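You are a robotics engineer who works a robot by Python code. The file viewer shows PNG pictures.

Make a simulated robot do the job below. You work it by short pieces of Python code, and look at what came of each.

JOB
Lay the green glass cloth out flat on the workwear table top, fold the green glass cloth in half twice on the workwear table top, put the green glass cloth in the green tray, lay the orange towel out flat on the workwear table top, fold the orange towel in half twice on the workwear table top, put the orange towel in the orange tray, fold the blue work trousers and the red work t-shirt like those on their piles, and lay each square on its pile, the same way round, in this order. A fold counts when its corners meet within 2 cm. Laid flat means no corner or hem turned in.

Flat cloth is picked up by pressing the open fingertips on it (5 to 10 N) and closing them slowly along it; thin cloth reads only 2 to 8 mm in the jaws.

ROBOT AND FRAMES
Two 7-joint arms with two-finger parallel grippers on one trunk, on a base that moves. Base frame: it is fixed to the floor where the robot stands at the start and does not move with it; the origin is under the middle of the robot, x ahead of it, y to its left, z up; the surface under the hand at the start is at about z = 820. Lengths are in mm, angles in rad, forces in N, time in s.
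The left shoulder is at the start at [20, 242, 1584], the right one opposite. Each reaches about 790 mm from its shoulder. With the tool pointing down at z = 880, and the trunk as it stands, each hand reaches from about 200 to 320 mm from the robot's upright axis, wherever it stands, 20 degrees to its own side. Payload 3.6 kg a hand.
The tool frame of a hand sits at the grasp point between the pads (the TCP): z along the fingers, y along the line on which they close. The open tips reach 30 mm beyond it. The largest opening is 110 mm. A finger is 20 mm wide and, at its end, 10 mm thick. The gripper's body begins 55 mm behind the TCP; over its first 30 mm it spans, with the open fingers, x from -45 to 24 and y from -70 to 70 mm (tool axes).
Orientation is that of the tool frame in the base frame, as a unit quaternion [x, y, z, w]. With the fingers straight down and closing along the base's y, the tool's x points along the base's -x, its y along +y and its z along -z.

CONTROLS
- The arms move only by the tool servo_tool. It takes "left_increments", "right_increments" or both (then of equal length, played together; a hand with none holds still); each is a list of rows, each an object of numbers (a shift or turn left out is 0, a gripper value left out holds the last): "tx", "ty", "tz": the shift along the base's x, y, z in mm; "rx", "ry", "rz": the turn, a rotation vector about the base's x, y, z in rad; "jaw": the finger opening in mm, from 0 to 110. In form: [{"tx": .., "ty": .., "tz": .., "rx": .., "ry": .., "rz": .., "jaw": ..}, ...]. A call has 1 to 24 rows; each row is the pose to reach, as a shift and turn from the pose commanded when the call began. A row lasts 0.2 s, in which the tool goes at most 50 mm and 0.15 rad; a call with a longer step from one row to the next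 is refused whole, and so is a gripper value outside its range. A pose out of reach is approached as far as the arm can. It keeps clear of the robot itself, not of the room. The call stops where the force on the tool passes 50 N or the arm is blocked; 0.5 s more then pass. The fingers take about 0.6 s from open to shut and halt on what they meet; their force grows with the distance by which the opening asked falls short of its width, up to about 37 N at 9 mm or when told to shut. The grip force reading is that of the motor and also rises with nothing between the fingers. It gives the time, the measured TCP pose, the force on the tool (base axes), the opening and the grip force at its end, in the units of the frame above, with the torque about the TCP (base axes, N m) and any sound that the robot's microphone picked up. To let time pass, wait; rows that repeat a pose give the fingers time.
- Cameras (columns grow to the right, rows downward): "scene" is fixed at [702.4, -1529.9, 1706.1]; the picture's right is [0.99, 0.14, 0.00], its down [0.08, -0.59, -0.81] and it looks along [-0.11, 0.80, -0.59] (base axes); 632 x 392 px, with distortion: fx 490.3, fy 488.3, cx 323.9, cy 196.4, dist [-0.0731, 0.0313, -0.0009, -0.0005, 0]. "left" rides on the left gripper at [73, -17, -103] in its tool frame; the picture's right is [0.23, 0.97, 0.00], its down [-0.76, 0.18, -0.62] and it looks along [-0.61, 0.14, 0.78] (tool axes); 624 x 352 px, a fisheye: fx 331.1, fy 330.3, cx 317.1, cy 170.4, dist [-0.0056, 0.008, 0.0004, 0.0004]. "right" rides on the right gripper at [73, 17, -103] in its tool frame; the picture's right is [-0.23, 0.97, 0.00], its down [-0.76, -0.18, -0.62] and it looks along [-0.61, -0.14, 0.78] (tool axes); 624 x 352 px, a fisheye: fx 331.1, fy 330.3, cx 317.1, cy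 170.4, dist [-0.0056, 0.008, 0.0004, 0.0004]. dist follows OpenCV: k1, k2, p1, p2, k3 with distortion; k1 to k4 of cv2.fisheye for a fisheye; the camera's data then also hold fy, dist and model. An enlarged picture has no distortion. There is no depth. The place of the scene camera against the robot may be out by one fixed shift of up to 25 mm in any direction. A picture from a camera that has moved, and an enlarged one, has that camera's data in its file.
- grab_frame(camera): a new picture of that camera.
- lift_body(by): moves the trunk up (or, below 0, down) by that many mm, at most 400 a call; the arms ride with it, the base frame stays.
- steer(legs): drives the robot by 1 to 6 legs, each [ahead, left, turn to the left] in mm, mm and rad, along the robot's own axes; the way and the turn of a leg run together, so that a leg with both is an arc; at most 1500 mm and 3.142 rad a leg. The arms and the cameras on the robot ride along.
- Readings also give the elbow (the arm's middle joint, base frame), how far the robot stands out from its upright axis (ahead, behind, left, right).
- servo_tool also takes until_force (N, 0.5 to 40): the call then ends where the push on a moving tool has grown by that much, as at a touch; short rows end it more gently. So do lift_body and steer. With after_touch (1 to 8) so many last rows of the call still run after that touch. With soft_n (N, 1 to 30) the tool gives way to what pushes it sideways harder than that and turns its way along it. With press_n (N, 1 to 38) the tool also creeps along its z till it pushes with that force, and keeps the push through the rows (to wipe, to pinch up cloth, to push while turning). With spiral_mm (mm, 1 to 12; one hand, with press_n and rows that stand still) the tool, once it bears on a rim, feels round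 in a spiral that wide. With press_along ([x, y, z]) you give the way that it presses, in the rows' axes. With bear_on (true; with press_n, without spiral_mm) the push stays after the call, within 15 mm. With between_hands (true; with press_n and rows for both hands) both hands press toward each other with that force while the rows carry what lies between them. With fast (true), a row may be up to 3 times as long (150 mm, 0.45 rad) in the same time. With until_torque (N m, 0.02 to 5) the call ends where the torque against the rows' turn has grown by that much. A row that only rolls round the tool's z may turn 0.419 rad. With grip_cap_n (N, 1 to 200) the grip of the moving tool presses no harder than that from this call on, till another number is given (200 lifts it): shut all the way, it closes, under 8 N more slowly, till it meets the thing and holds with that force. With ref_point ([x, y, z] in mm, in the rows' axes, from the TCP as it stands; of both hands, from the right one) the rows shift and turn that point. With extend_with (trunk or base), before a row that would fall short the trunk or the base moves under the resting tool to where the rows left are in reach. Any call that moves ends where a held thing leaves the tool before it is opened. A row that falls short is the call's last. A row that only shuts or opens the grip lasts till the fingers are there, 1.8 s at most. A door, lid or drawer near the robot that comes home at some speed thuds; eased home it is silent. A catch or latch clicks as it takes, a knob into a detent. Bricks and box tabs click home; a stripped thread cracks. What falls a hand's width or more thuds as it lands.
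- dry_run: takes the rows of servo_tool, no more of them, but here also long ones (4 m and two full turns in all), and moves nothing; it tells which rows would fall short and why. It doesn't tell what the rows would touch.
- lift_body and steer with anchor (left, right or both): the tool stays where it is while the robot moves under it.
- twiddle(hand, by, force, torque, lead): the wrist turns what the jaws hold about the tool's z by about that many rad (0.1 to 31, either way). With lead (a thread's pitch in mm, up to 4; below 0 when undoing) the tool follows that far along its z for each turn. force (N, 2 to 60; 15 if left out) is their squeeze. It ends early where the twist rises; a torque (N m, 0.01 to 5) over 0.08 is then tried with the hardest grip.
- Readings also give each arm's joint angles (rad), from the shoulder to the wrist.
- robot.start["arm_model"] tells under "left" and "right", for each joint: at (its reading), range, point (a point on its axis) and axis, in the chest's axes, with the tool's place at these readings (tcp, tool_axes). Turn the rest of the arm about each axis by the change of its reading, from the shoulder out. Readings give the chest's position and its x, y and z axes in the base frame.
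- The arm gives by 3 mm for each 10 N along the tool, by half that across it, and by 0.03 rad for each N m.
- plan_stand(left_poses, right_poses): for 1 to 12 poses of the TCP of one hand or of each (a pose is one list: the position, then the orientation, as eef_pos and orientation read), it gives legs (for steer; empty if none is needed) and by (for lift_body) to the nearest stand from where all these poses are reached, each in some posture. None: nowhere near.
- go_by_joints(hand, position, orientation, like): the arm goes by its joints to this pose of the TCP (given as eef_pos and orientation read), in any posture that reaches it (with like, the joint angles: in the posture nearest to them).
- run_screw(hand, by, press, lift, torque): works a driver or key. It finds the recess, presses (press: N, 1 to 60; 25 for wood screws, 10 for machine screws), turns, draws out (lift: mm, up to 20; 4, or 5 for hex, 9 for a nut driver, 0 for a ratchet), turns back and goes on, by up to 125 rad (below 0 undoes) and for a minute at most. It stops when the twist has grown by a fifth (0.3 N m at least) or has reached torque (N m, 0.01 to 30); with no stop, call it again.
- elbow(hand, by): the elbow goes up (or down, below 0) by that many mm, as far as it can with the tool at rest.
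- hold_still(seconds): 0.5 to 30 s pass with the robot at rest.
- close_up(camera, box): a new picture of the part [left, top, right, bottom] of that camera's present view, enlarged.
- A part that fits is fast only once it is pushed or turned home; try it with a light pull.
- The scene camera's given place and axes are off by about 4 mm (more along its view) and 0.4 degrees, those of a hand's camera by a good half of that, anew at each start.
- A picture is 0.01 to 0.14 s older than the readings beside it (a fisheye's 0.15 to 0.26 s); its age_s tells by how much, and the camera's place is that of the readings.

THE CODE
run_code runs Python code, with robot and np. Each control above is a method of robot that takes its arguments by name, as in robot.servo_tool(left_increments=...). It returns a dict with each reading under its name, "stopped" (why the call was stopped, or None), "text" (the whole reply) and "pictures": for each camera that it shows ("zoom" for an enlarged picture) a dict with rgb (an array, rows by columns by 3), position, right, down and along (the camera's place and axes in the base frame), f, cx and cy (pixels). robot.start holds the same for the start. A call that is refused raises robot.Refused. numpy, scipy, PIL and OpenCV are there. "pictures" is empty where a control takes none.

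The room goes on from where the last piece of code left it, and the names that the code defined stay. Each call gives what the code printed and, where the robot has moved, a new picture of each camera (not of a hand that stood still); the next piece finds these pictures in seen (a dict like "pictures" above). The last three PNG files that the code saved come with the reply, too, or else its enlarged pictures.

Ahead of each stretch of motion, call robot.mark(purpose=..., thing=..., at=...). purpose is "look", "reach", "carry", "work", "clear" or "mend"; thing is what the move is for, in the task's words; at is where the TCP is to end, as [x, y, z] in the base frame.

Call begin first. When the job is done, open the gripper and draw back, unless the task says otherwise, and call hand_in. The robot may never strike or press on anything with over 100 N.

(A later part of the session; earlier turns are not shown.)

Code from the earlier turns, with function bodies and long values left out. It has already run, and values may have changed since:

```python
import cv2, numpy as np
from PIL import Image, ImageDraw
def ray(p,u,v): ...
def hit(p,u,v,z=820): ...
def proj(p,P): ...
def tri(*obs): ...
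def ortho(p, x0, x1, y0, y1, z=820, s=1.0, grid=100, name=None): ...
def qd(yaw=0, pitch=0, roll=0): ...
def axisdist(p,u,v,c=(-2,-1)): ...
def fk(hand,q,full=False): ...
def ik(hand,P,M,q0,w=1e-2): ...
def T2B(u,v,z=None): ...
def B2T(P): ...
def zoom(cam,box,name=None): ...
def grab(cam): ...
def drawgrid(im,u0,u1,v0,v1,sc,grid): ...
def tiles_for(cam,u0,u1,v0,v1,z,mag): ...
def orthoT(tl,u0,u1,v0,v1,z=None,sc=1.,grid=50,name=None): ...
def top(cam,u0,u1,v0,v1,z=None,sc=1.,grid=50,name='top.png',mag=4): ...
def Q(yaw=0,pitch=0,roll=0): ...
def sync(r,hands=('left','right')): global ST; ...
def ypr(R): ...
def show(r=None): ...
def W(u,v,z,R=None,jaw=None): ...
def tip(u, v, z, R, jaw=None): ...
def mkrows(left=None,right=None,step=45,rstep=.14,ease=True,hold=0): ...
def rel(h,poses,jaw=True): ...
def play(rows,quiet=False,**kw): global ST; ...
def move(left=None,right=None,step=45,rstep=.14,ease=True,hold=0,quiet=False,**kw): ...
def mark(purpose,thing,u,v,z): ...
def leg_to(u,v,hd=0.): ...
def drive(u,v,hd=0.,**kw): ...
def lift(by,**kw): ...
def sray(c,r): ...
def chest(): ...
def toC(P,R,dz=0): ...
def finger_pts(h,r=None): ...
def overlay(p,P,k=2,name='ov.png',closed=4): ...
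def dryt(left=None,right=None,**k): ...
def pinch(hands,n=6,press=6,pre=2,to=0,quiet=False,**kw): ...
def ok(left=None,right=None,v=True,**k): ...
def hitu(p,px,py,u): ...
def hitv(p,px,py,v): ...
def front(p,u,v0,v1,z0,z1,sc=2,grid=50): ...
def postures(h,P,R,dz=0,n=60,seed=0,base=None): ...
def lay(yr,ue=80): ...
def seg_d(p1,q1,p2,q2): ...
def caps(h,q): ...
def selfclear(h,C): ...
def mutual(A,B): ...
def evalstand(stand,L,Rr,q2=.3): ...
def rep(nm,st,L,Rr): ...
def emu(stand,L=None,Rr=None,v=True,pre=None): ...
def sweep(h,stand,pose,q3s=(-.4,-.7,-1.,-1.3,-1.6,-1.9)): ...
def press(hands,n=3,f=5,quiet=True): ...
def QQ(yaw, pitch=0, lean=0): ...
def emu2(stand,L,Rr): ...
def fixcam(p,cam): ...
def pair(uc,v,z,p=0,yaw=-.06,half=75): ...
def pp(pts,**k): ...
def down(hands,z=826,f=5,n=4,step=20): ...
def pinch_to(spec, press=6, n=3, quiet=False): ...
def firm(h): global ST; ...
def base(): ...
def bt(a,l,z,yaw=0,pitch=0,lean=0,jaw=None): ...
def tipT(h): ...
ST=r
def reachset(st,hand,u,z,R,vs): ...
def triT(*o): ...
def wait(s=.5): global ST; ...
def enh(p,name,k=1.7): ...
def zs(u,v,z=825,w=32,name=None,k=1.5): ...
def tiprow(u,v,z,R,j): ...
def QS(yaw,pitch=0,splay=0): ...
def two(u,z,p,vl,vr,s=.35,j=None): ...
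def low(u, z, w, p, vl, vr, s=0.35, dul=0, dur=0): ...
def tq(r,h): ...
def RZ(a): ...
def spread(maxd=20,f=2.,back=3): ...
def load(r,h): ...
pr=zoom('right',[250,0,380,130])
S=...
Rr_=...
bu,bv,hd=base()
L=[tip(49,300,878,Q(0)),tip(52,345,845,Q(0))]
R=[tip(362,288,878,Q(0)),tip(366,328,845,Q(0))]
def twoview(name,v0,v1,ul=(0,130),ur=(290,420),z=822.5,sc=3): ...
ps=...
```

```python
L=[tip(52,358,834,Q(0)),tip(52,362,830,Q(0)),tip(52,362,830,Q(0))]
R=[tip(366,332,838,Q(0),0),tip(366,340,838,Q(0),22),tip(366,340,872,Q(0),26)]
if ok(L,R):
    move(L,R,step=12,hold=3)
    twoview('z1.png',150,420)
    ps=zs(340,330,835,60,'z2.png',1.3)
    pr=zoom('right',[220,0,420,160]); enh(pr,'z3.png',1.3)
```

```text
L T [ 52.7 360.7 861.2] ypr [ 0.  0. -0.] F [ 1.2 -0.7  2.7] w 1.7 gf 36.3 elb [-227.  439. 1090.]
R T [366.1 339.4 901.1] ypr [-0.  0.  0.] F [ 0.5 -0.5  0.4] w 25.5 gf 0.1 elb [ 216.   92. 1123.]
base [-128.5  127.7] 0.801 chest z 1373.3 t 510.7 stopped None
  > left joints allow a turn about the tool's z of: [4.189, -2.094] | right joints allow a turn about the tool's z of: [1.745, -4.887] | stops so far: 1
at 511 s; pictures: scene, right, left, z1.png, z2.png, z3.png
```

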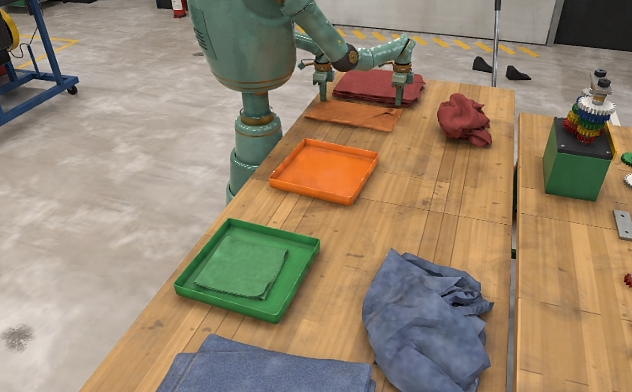

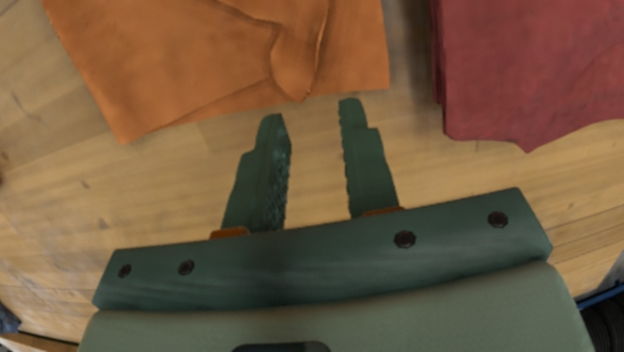

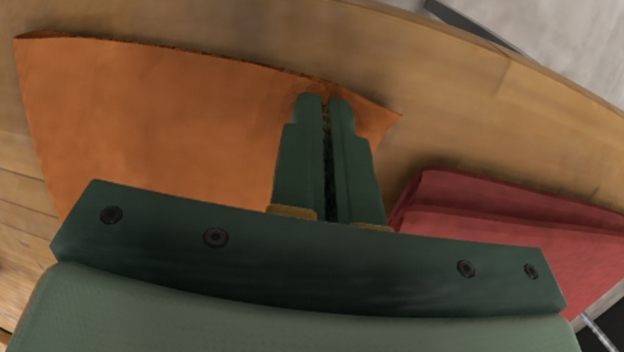

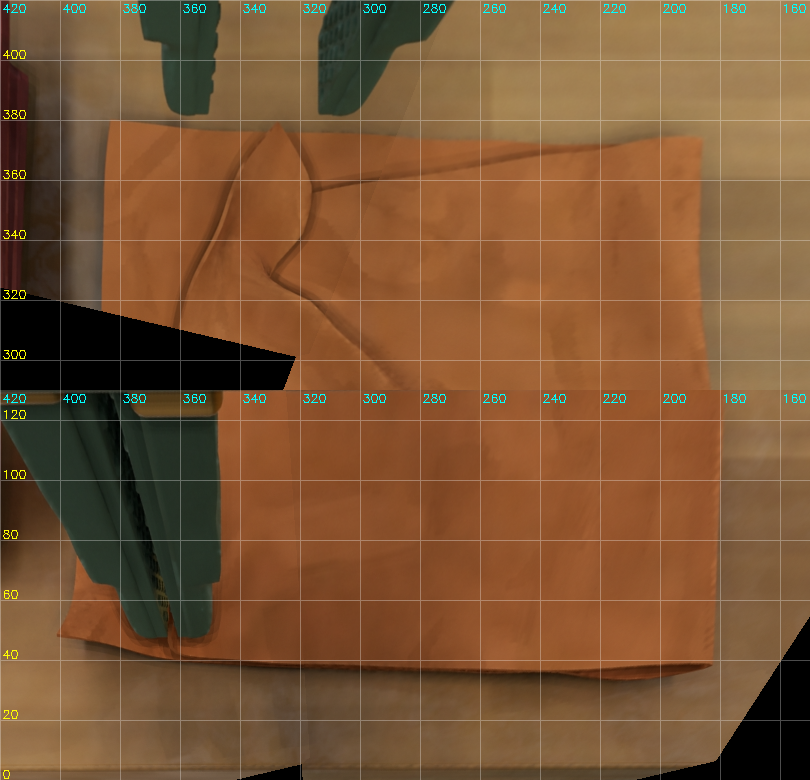

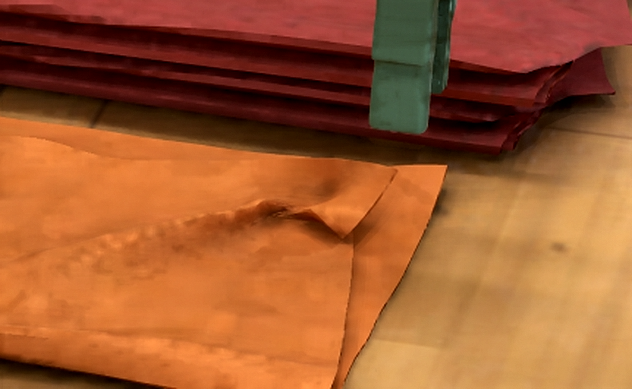

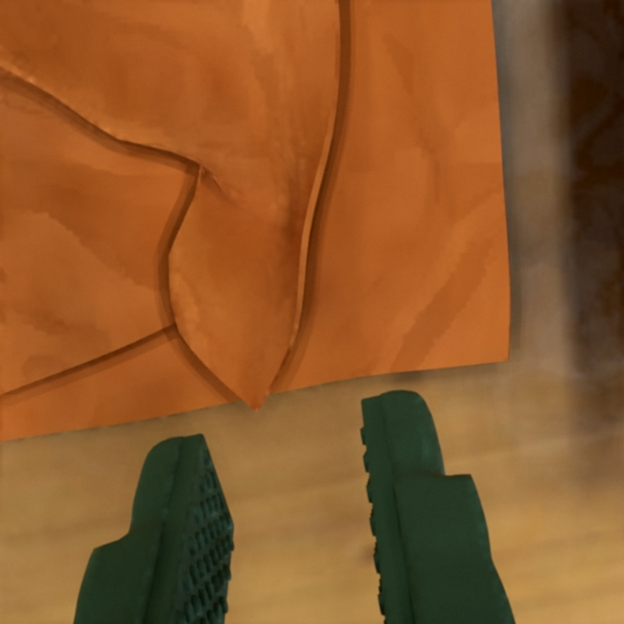

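```python
print('tip',triT((ps,397,168),(pr,258,410)))
print('knee',triT((ps,343,237),(pr,168,290)),triT((ps,343,237),(pr,175,328)))
print('apex',triT((ps,283,208),(pr,200,168)))
print('hem',triT((ps,345,160),(pr,303,260)))
ps=zs(345,330,830,28,'z1.png',1.3)
```

```text
tip (array([366. , 332.3, 850.3]), array([0.4, 0.4]))
knee (array([349.3, 317.9, 826.2]), array([1.6, 1.6])) (array([352.9, 316.5, 828.3]), array([1.8, 1.8]))
apex (array([325.9, 330.8, 829.1]), array([0.8, 0.8]))
hem (array([343.4, 346.7, 843.5]), array([1., 1.]))
at 511 s; pictures: z1.png
```

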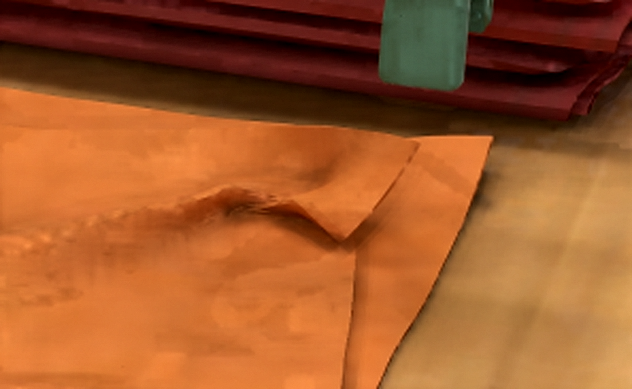

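```python
mark('mend','orange towel',352,308,855)
Rg=Q(-.1,0,.05)
R=[tip(347,302,858,Rg,38),tip(350,305,838,Rg,38),tip(351,307,826.5,Rg,38)]
if ok(None,R):
    move(None,R,step=16,quiet=True)
    r=press(['right'],n=4,f=6,quiet=False); print(load(r,'right'))
    enh(zoom('right',[200,20,440,220]),'z1.png',1.3)
```

```text
L T [ 52.4 360.7 861.3] ypr [ 0.    0.01 -0.  ] F [ 0.7 -1.   2.7] w 1.7 gf 36.2 elb [-227.  439. 1090.]
R T [350.6 302.8 853. ] ypr [-0.1   0.    0.05] F [-0.9 -1.2  6.7] w 37.5 gf 0.1 elb [ 199.   53. 1102.]
base [-128.5  127.7] 0.801 chest z 1372.4 t 513.2 stopped None
  > right joints allow a turn about the tool's z of: [1.745, -4.887] | stops so far: 1
right: Fz -2.7 y-load -62 tipz 823.04 roll 0.051 w 37.5
at 513 s; pictures: scene, right, z1.png
```

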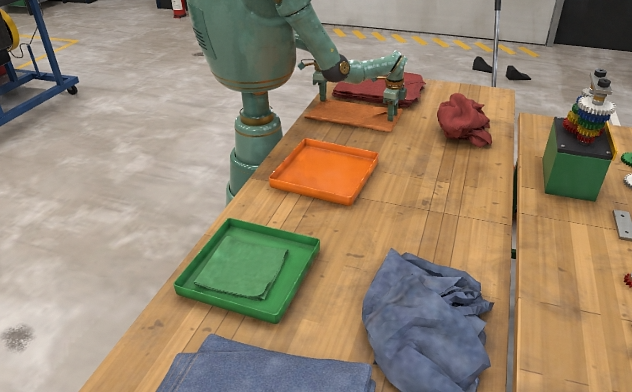

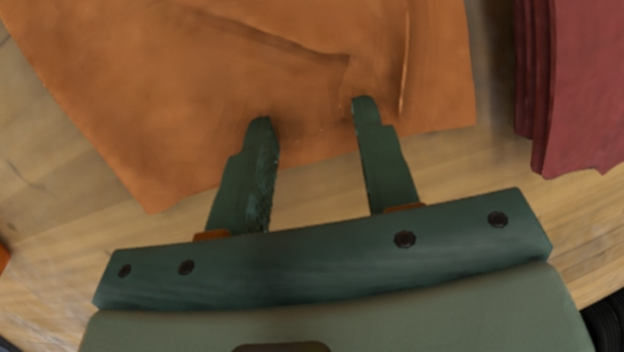

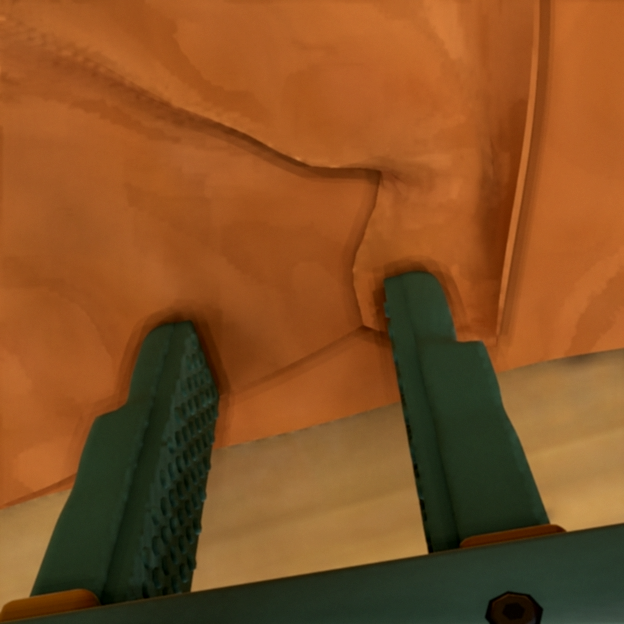

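```python
u,v,z=tipT('right')
r=play({'right':[tiprow(u,v,z-.4,Q(-.1,0,.03),37.5)]*3},press_n=7,quiet=True); print(load(r,'right'))
u,v,z=tipT('right')
rows=[tiprow(u+.1*d/2,v+d/2,z-.015*d,Q(-.1,0,rl),37.5+d) for d,rl in((6,.027),(13,.021),(20,.013),(26,.007))]; rows+= [rows[-1]]*2
r=play({'right':rows},press_n=7); print(load(r,'right'))
enh(zoom('right',[180,20,460,220]),'z1.png',1.3)
```

```text
right: Fz -6.9 y-load -10 tipz 823.92 roll 0.032 w 37.5
L T [ 52.4 360.6 861.3] ypr [ 0.    0.01 -0.  ] F [0.6 0.2 3.8] w 1.7 gf 36.0 elb [-227.  439. 1090.]
R T [353.1 319.1 852.9] ypr [-0.1  0.   0. ] F [ 1.2 -1.   5.8] w 61.4 gf 1.0 elb [ 202.   82. 1108.]
base [-128.5  127.7] 0.801 chest z 1372.3 t 515.4 stopped None
  > right joints allow a turn about the tool's z of: [1.745, -4.887] | stops so far: 1
right: Fz -6.3 y-load -20 tipz 822.90 roll 0.004 w 61.4
at 515 s; pictures: scene, right, z1.png
```

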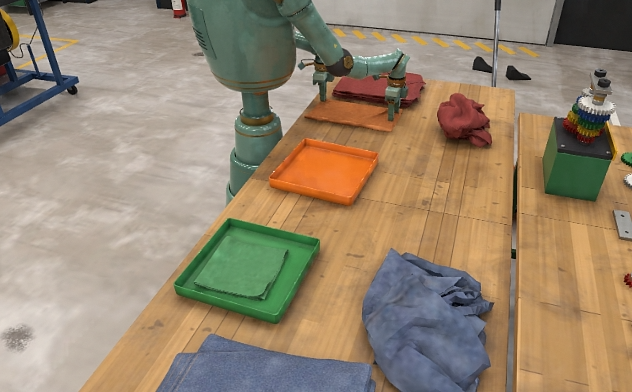

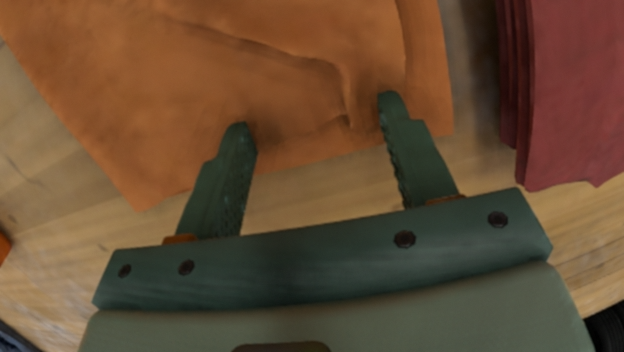

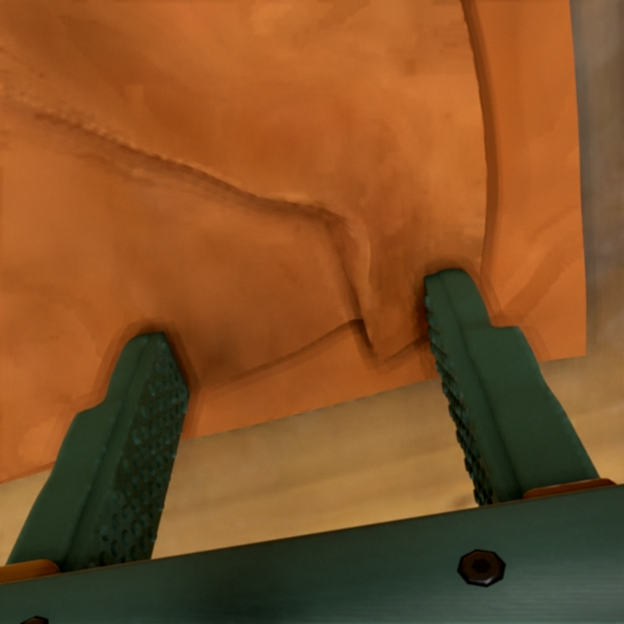

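```python
u,v,z=tipT('right')
rows=[tiprow(u+.2*d/2,v+d/2,z,Q(-.1-.0015*d,0,-.003),61.5+d) for d in (6,13,20,24)]; rows+= [rows[-1]]*2
r=play({'right':rows},press_n=7); print(load(r,'right'))
enh(zoom('right',[160,20,480,220]),'z1.png',1.3)
twoview('z2.png',150,420)
```

```text
L T [ 52.5 360.7 861.3] ypr [ 0.    0.01 -0.  ] F [-0.2 -0.   3.3] w 1.7 gf 36.6 elb [-227.  439. 1090.]
R T [355.6 331.7 852.3] ypr [-0.13  0.    0.  ] F [-0.5 -0.9  6.1] w 85.5 gf 0.0 elb [ 207.   96. 1120.]
base [-128.5  127.7] 0.801 chest z 1372.3 t 516.8 stopped None
  > right joints allow a turn about the tool's z of: [1.745, -4.887] | stops so far: 1
right: Fz -7.4 y-load 5 tipz 822.30 roll 0.000 w 85.5
at 517 s; pictures: scene, right, z1.png, z2.png
```

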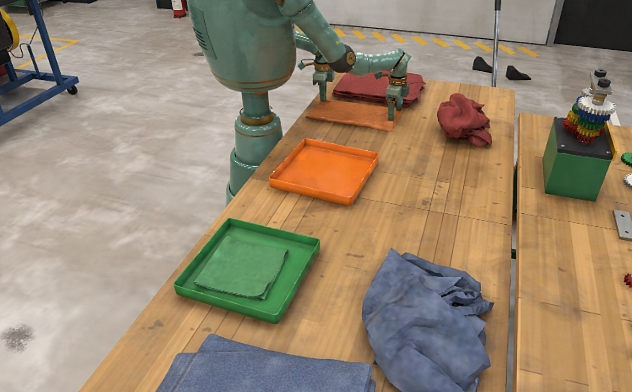

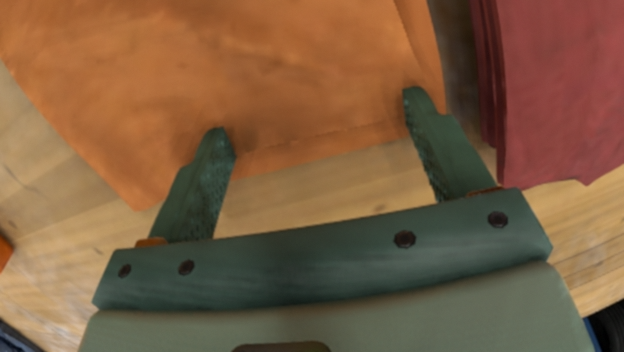

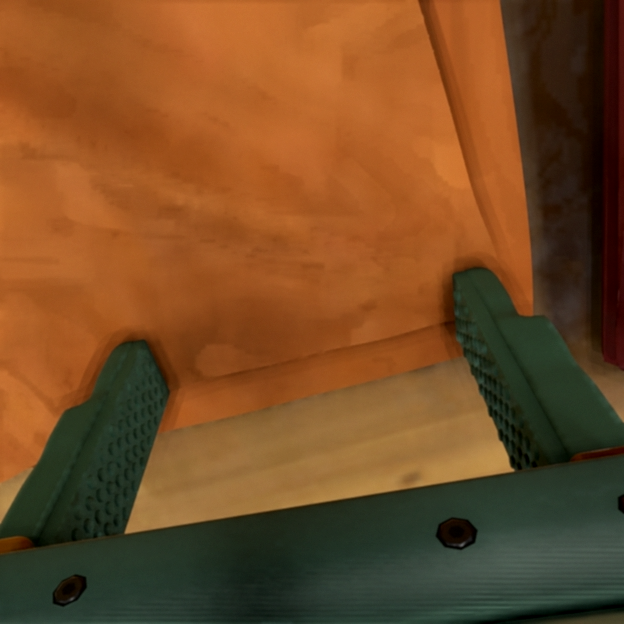

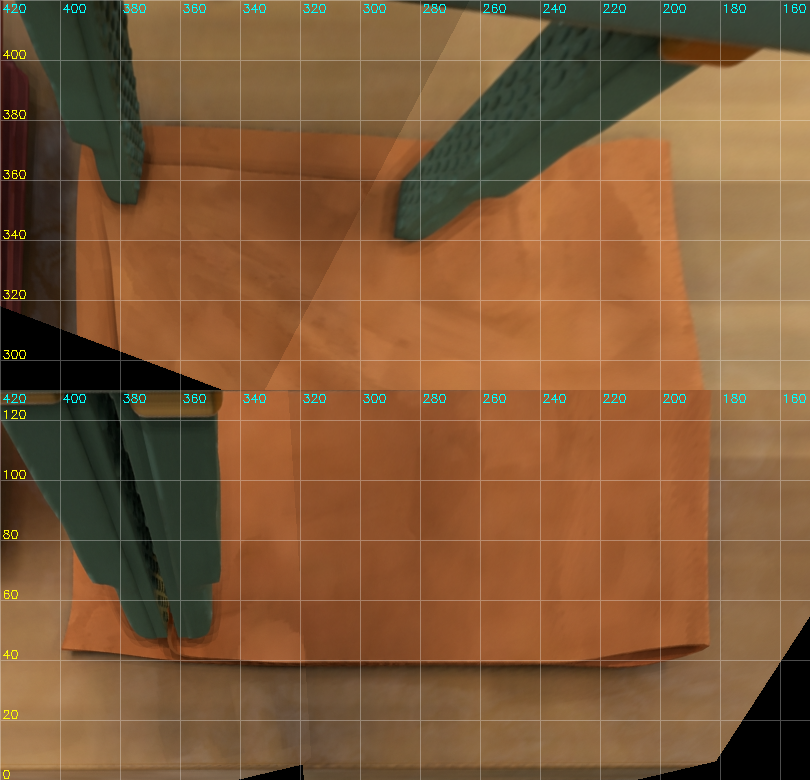

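```python
mark('work','orange towel',53,382,862)
move([tip(53,363,836,Q(0)),tip(53,380,834,Q(0))],None,step=8,hold=1)
twoview('z1.png',150,420)
```

```text
L T [ 54.6 380.6 863.9] ypr [0. 0. 0.] F [-0.6 -0.3  0.2] w 1.7 gf 36.8 elb [-228.  445. 1092.]
R T [355.5 331.7 852.3] ypr [-0.13  0.    0.  ] F [ 0.6 -1.   5.4] w 85.5 gf 0.1 elb [ 205.   93. 1118.]
base [-128.5  127.7] 0.801 chest z 1372.3 t 518.2 stopped None
  > left joints allow a turn about the tool's z of: [4.014, -2.269] | stops so far: 1
at 518 s; pictures: scene, left, z1.png
```

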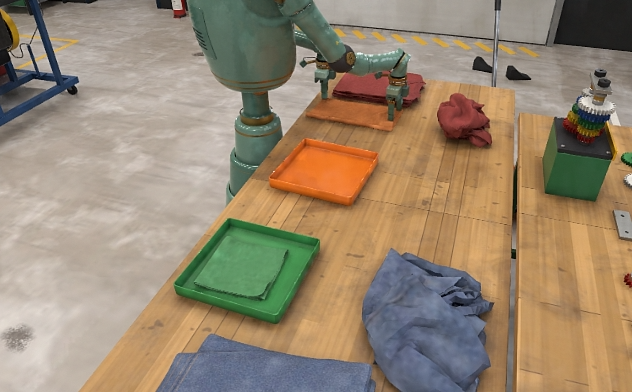

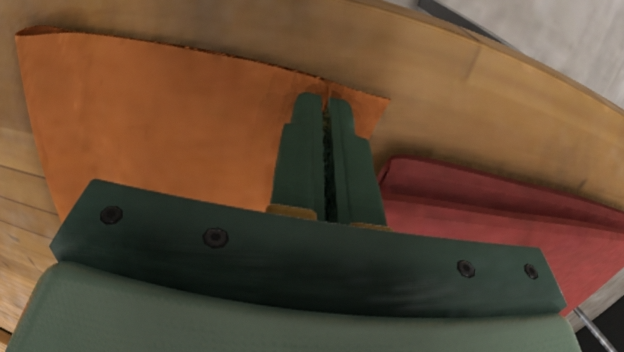

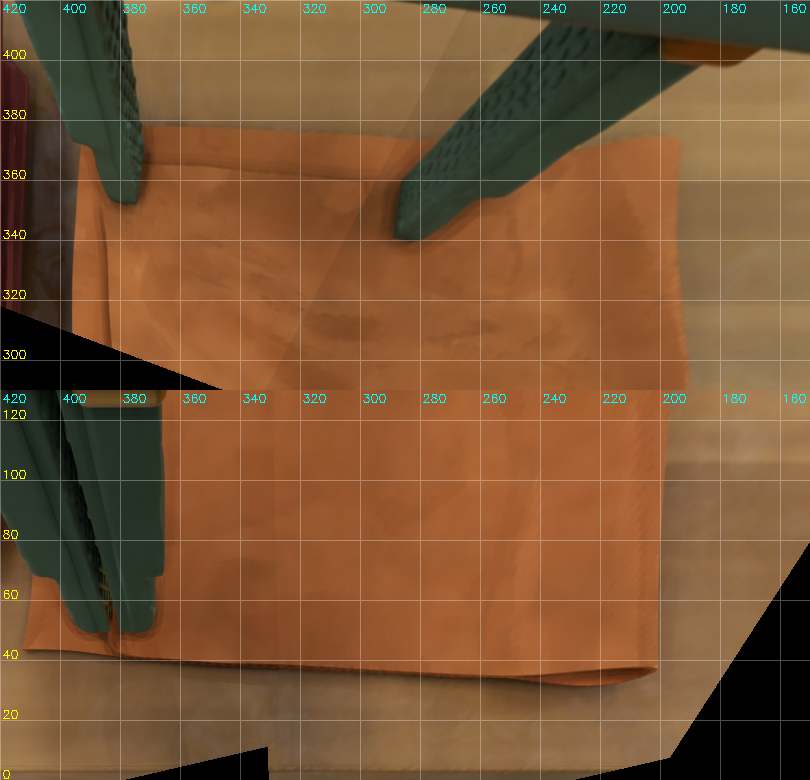

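```python
pl=zoom('left',[290,65,370,145]); enh(pl,'z1.png',1.8)
ps=zs(50,385,835,30,'z2.png',1.3)
for nm,zz in(('tip',834),('+10',844),('+20',854)):
    print(nm,proj(pl,T2B(np.array([44.]),np.array([380.6]),zz)).round(0),proj(ps,T2B(np.array([44.]),np.array([380.6]),zz)).round(0))
```

```text
tip [[285. 260.]] [[292. 207.]]
+10 [[289. 339.]] [[292. 173.]]
+20 [[293. 428.]] [[291. 139.]]
at 518 s; pictures: z1.png, z2.png
```

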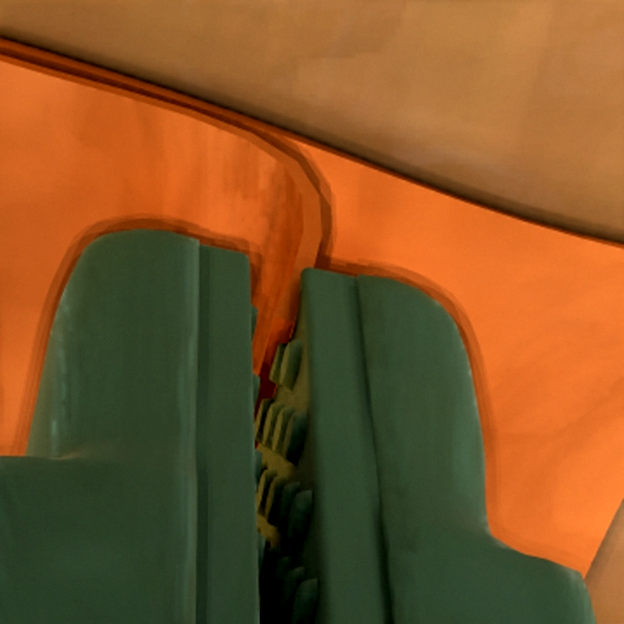

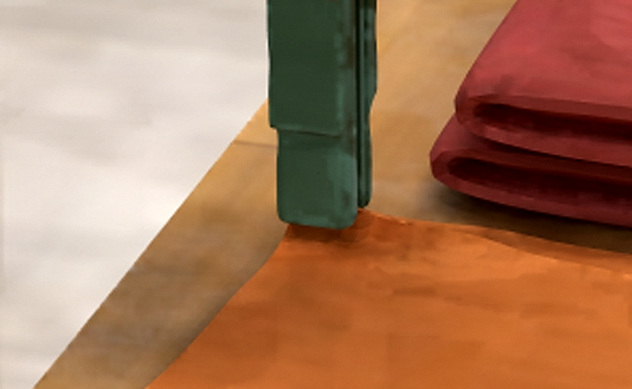

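```python
mark('clear','orange towel',48,392,895)
u,v,z=tipT('right')
L=[tip(52,388,833,Q(0),18),tip(49,399,833,Q(0),18),tip(47,394,868,Q(0),22)]
R=[tip(u,v,z+6,Q(-.13),85),tip(u,v,z+22,Q(-.1),80),tip(350,330,868,Q(0),70)]
if ok(L,R):
    move(L,R,step=11,hold=2)
    twoview('z1.png',150,420)
    top('scene',0,420,160,440,sc=2.4,name='z2.png')
```

```text
L T [ 47.1 393.1 898. ] ypr [0. 0. 0.] F [-0.2  0.1 -0.2] w 20.7 gf 0.0 elb [-237.  459. 1097.]
R T [349.7 329.1 894.6] ypr [-0.01 -0.01 -0.  ] F [0.2 0.1 0.8] w 69.8 gf 0.0 elb [ 202.   85. 1111.]
base [-128.5  127.7] 0.801 chest z 1372.5 t 520.5 stopped None
  > left joints allow a turn about the tool's z of: [4.014, -2.443] | right joints allow a turn about the tool's z of: [1.571, -4.887] | stops so far: 1
at 521 s; pictures: scene, right, left, z1.png, z2.png
```

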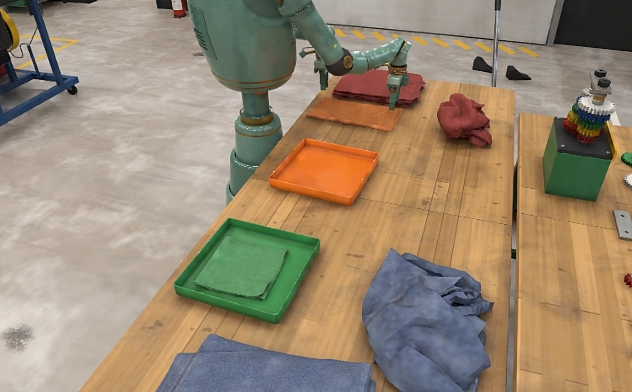

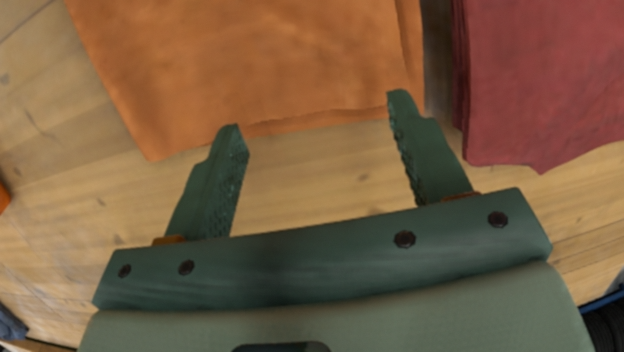

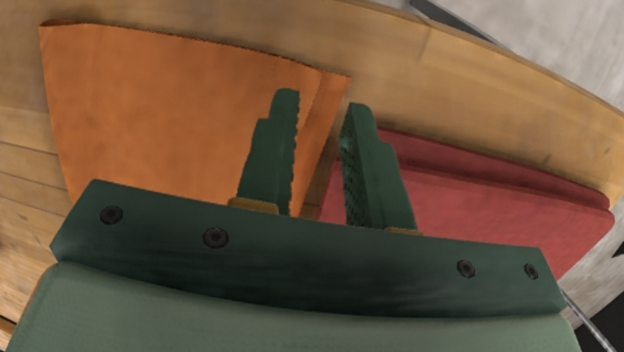

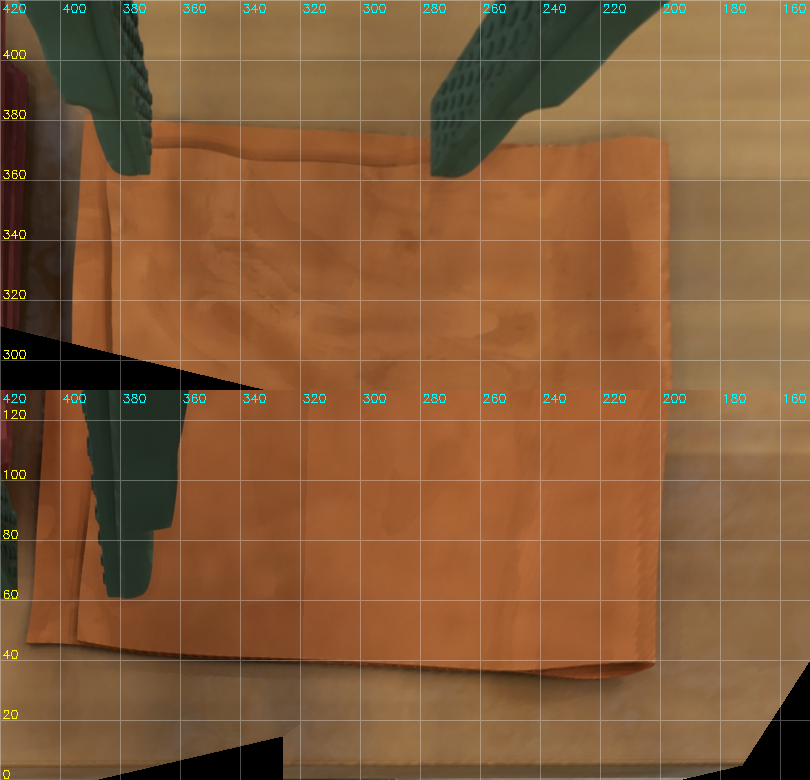

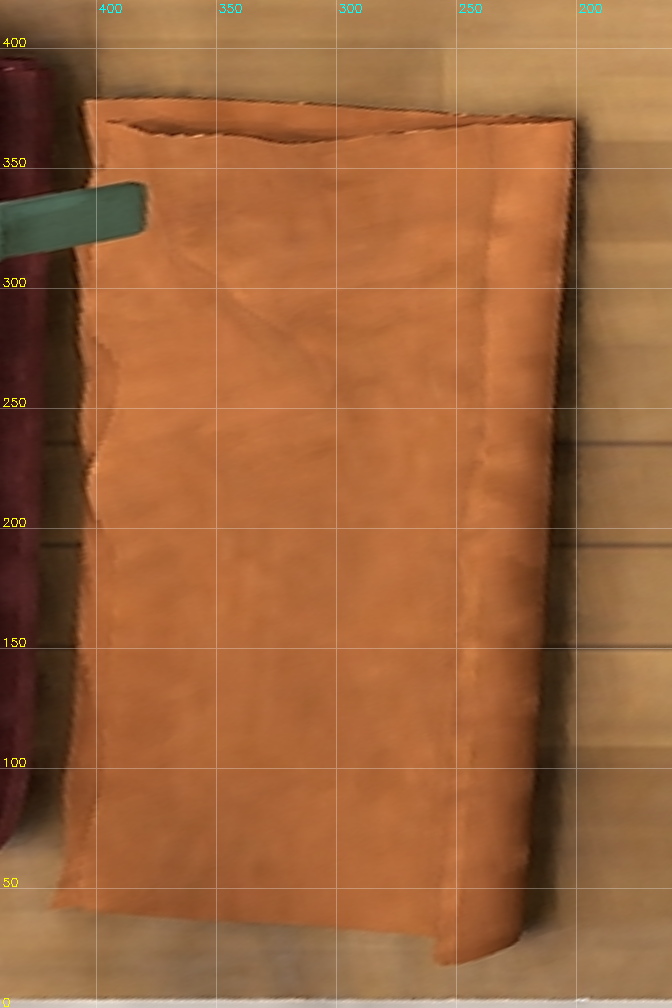

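```python
mark('work','orange towel',54,392,853)
Rg=Q(0,0,-.033)
L=[tip(53,392,840,Rg,22),tip(54,392,824,Rg,22)]
if ok(L,None):
    move(L,None,step=16,quiet=True)
    r=press(['left'],n=4,f=6,quiet=False); print(load(r,'left'))
    enh(zoom('left',[260,40,400,180]),'z1.png',1.5)
```

```text
L T [ 55.  392.8 851.9] ypr [-0.   -0.   -0.03] F [-2.1  0.   6.7] w 20.7 gf 0.2 elb [-227.  449. 1098.]
R T [349.6 328.8 894.7] ypr [-0.01 -0.01 -0.  ] F [0.5 0.1 0.4] w 69.8 gf 0.0 elb [ 202.   85. 1111.]
base [-128.5  127.7] 0.801 chest z 1372.5 t 522.8 stopped None
  > left joints allow a turn about the tool's z of: [4.014, -2.443] | stops so far: 1
left: Fz -4.3 y-load -17 tipz 821.92 roll -0.032 w 20.7
at 523 s; pictures: scene, left, z1.png
```

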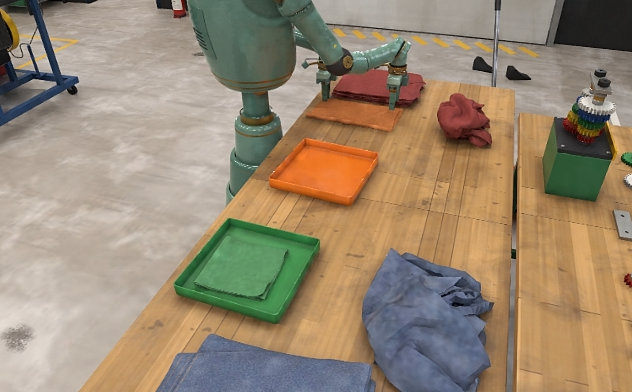

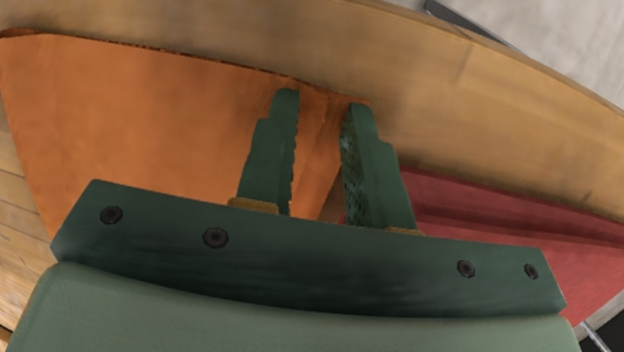

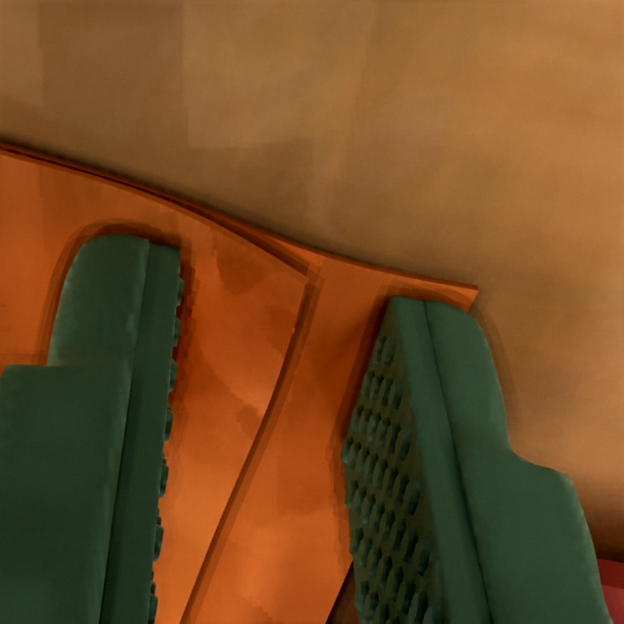

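```python
import inspect
print(tipT('left'),tipT('right'),base())
```

```text
[ 55.   391.84 821.92] [349.29 328.77 864.7 ] (np.float64(-128.48197972213714), np.float64(127.68093776399195), 0.8009999999999999)
at 523 s; pictures: none, as the robot has not moved
```

```python
print(load(ST,'left'))
p=grab('left'); enh(p,'z1.png',2)
top('scene',-20,500,-320,480,822,1.6,50,'z2.png')
Image.fromarray(grab('scene')['rgb']).resize((1264,784)).save('z3.png')
```

```text
left: Fz -4.3 y-load -17 tipz 821.92 roll -0.032 w 20.7
at 523 s; pictures: z1.png, z2.png, z3.png
```

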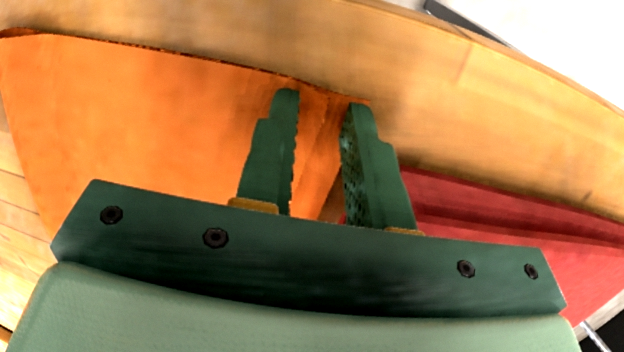

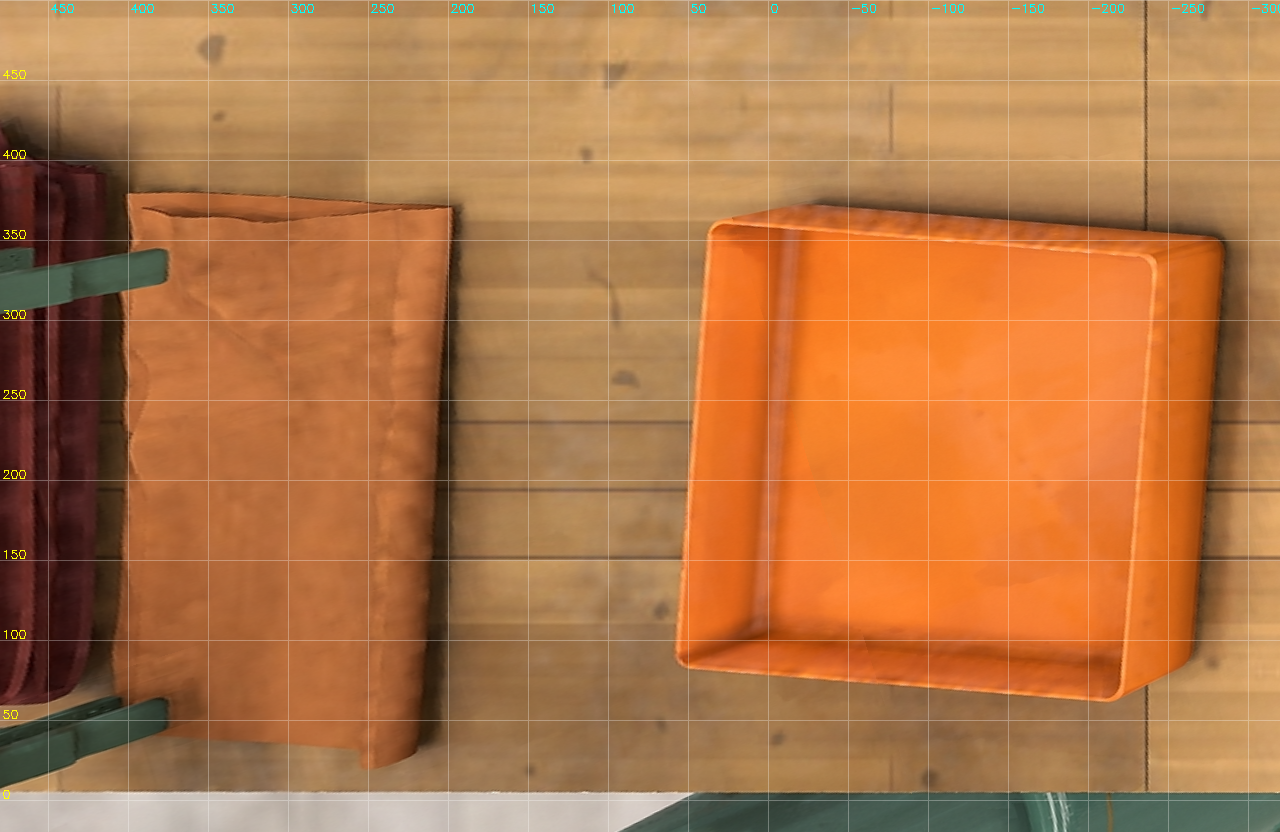

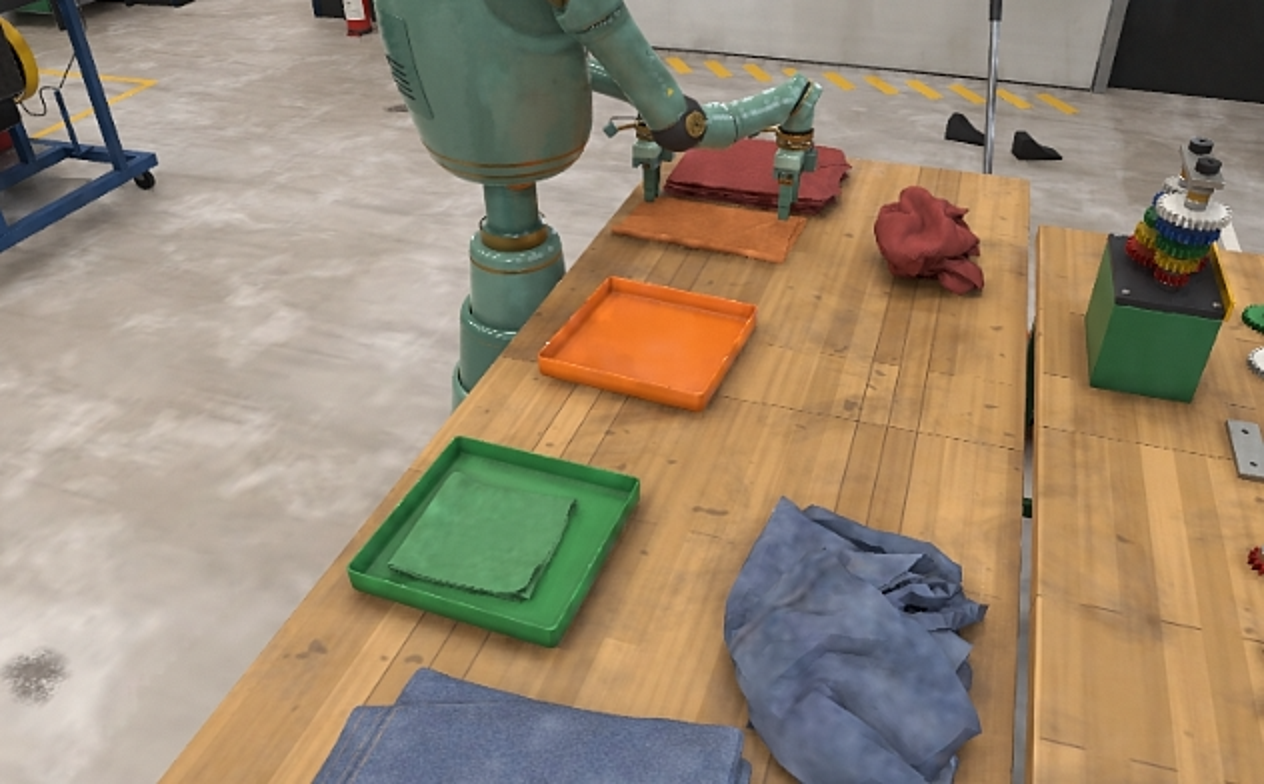

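```python
mark('work','orange towel',55,397,852)
t=tipT('left')
rows=[tiprow(55,392.0,821.7,Q(0,0,-.042),20.7)]
for k in range(1,5):
    w=20.7-9*k/4
    rows.append(tiprow(55,392.0+4.5*k/4,821.7,Q(0,0,-.045),w))
rows.append(rows[-1])
r=play({'left':rows},press_n=6); print(load(r,'left'))
wait(.5)
p=grab('left'); enh(p,'z1.png',2)
```

```text
L T [ 55.2 396.5 852.5] ypr [-0.    0.   -0.05] F [-1.1 -0.6  4.8] w 11.4 gf 0.3 elb [-227.  454. 1099.]
R T [349.8 328.9 894.8] ypr [-0.01 -0.01 -0.  ] F [ 0.6  0.  -0.4] w 69.8 gf 0.0 elb [ 202.   85. 1111.]
base [-128.5  127.7] 0.801 chest z 1372.5 t 524.8 stopped None
  > left joints allow a turn about the tool's z of: [3.84, -2.618] | stops so far: 1
left: Fz -4.8 y-load 4 tipz 822.53 roll -0.048 w 11.4
at 525 s; pictures: scene, left, z1.png
```

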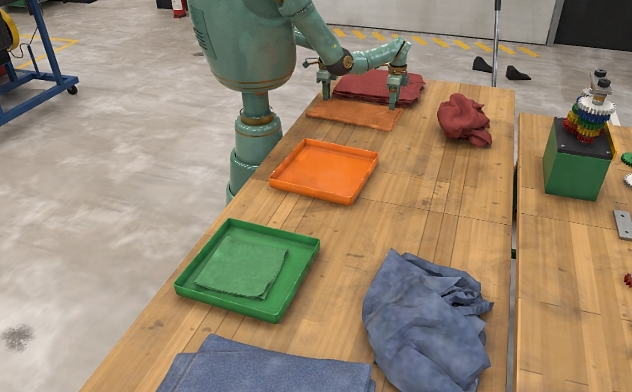

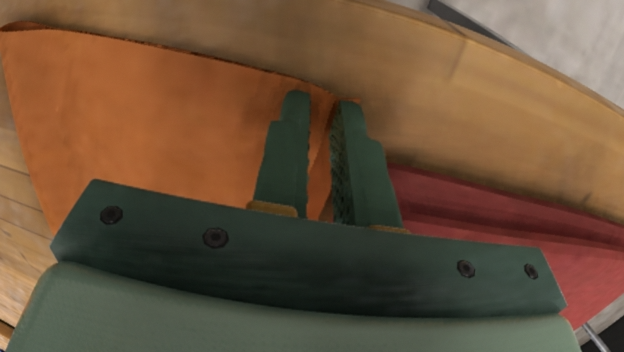

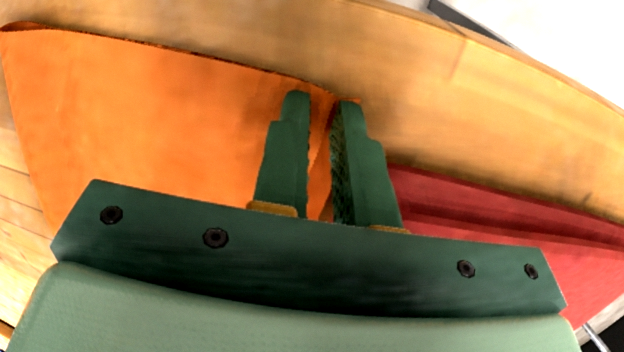

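```python
mark('reach','orange towel',105,310,856)
L=[tip(56,396,846,Q(0,0,-.02),14),tip(80,350,856,Q(-.03),60),tip(105,312,842,Q(-.05),90),tip(105,312,828,Q(-.05),90)]
R=[tip(345,322,862,Q(0),74),tip(333,310,854,Q(-.03),84),tip(325,301,842,Q(-.05),90),tip(325,301,828,Q(-.05),90)]
if ok(L,R): move(L,R,step=30,hold=2)
twoview('z1.png',160,440,ul=(0,130),ur=(290,420))
top('scene',-20,450,100,480,822,2.2,50,'z2.png');
```

```text
L T [106.4 312.4 855.7] ypr [-0.04 -0.01 -0.  ] F [ 0.3  0.5 -0.4] w 89.4 gf 0.1 elb [-166.  400. 1093.]
R T [325.1 300.1 853.8] ypr [-0.05 -0.01 -0.  ] F [-0.5  0.6  0.5] w 90.1 gf 0.0 elb [ 183.   51. 1096.]
base [-128.5  127.7] 0.801 chest z 1372.5 t 527.7 stopped None
  > left joints allow a turn about the tool's z of: [4.014, -1.222] | right joints allow a turn about the tool's z of: [1.571, -4.887] | stops so far: 1
at 528 s; pictures: scene, right, left, z1.png, z2.png
```

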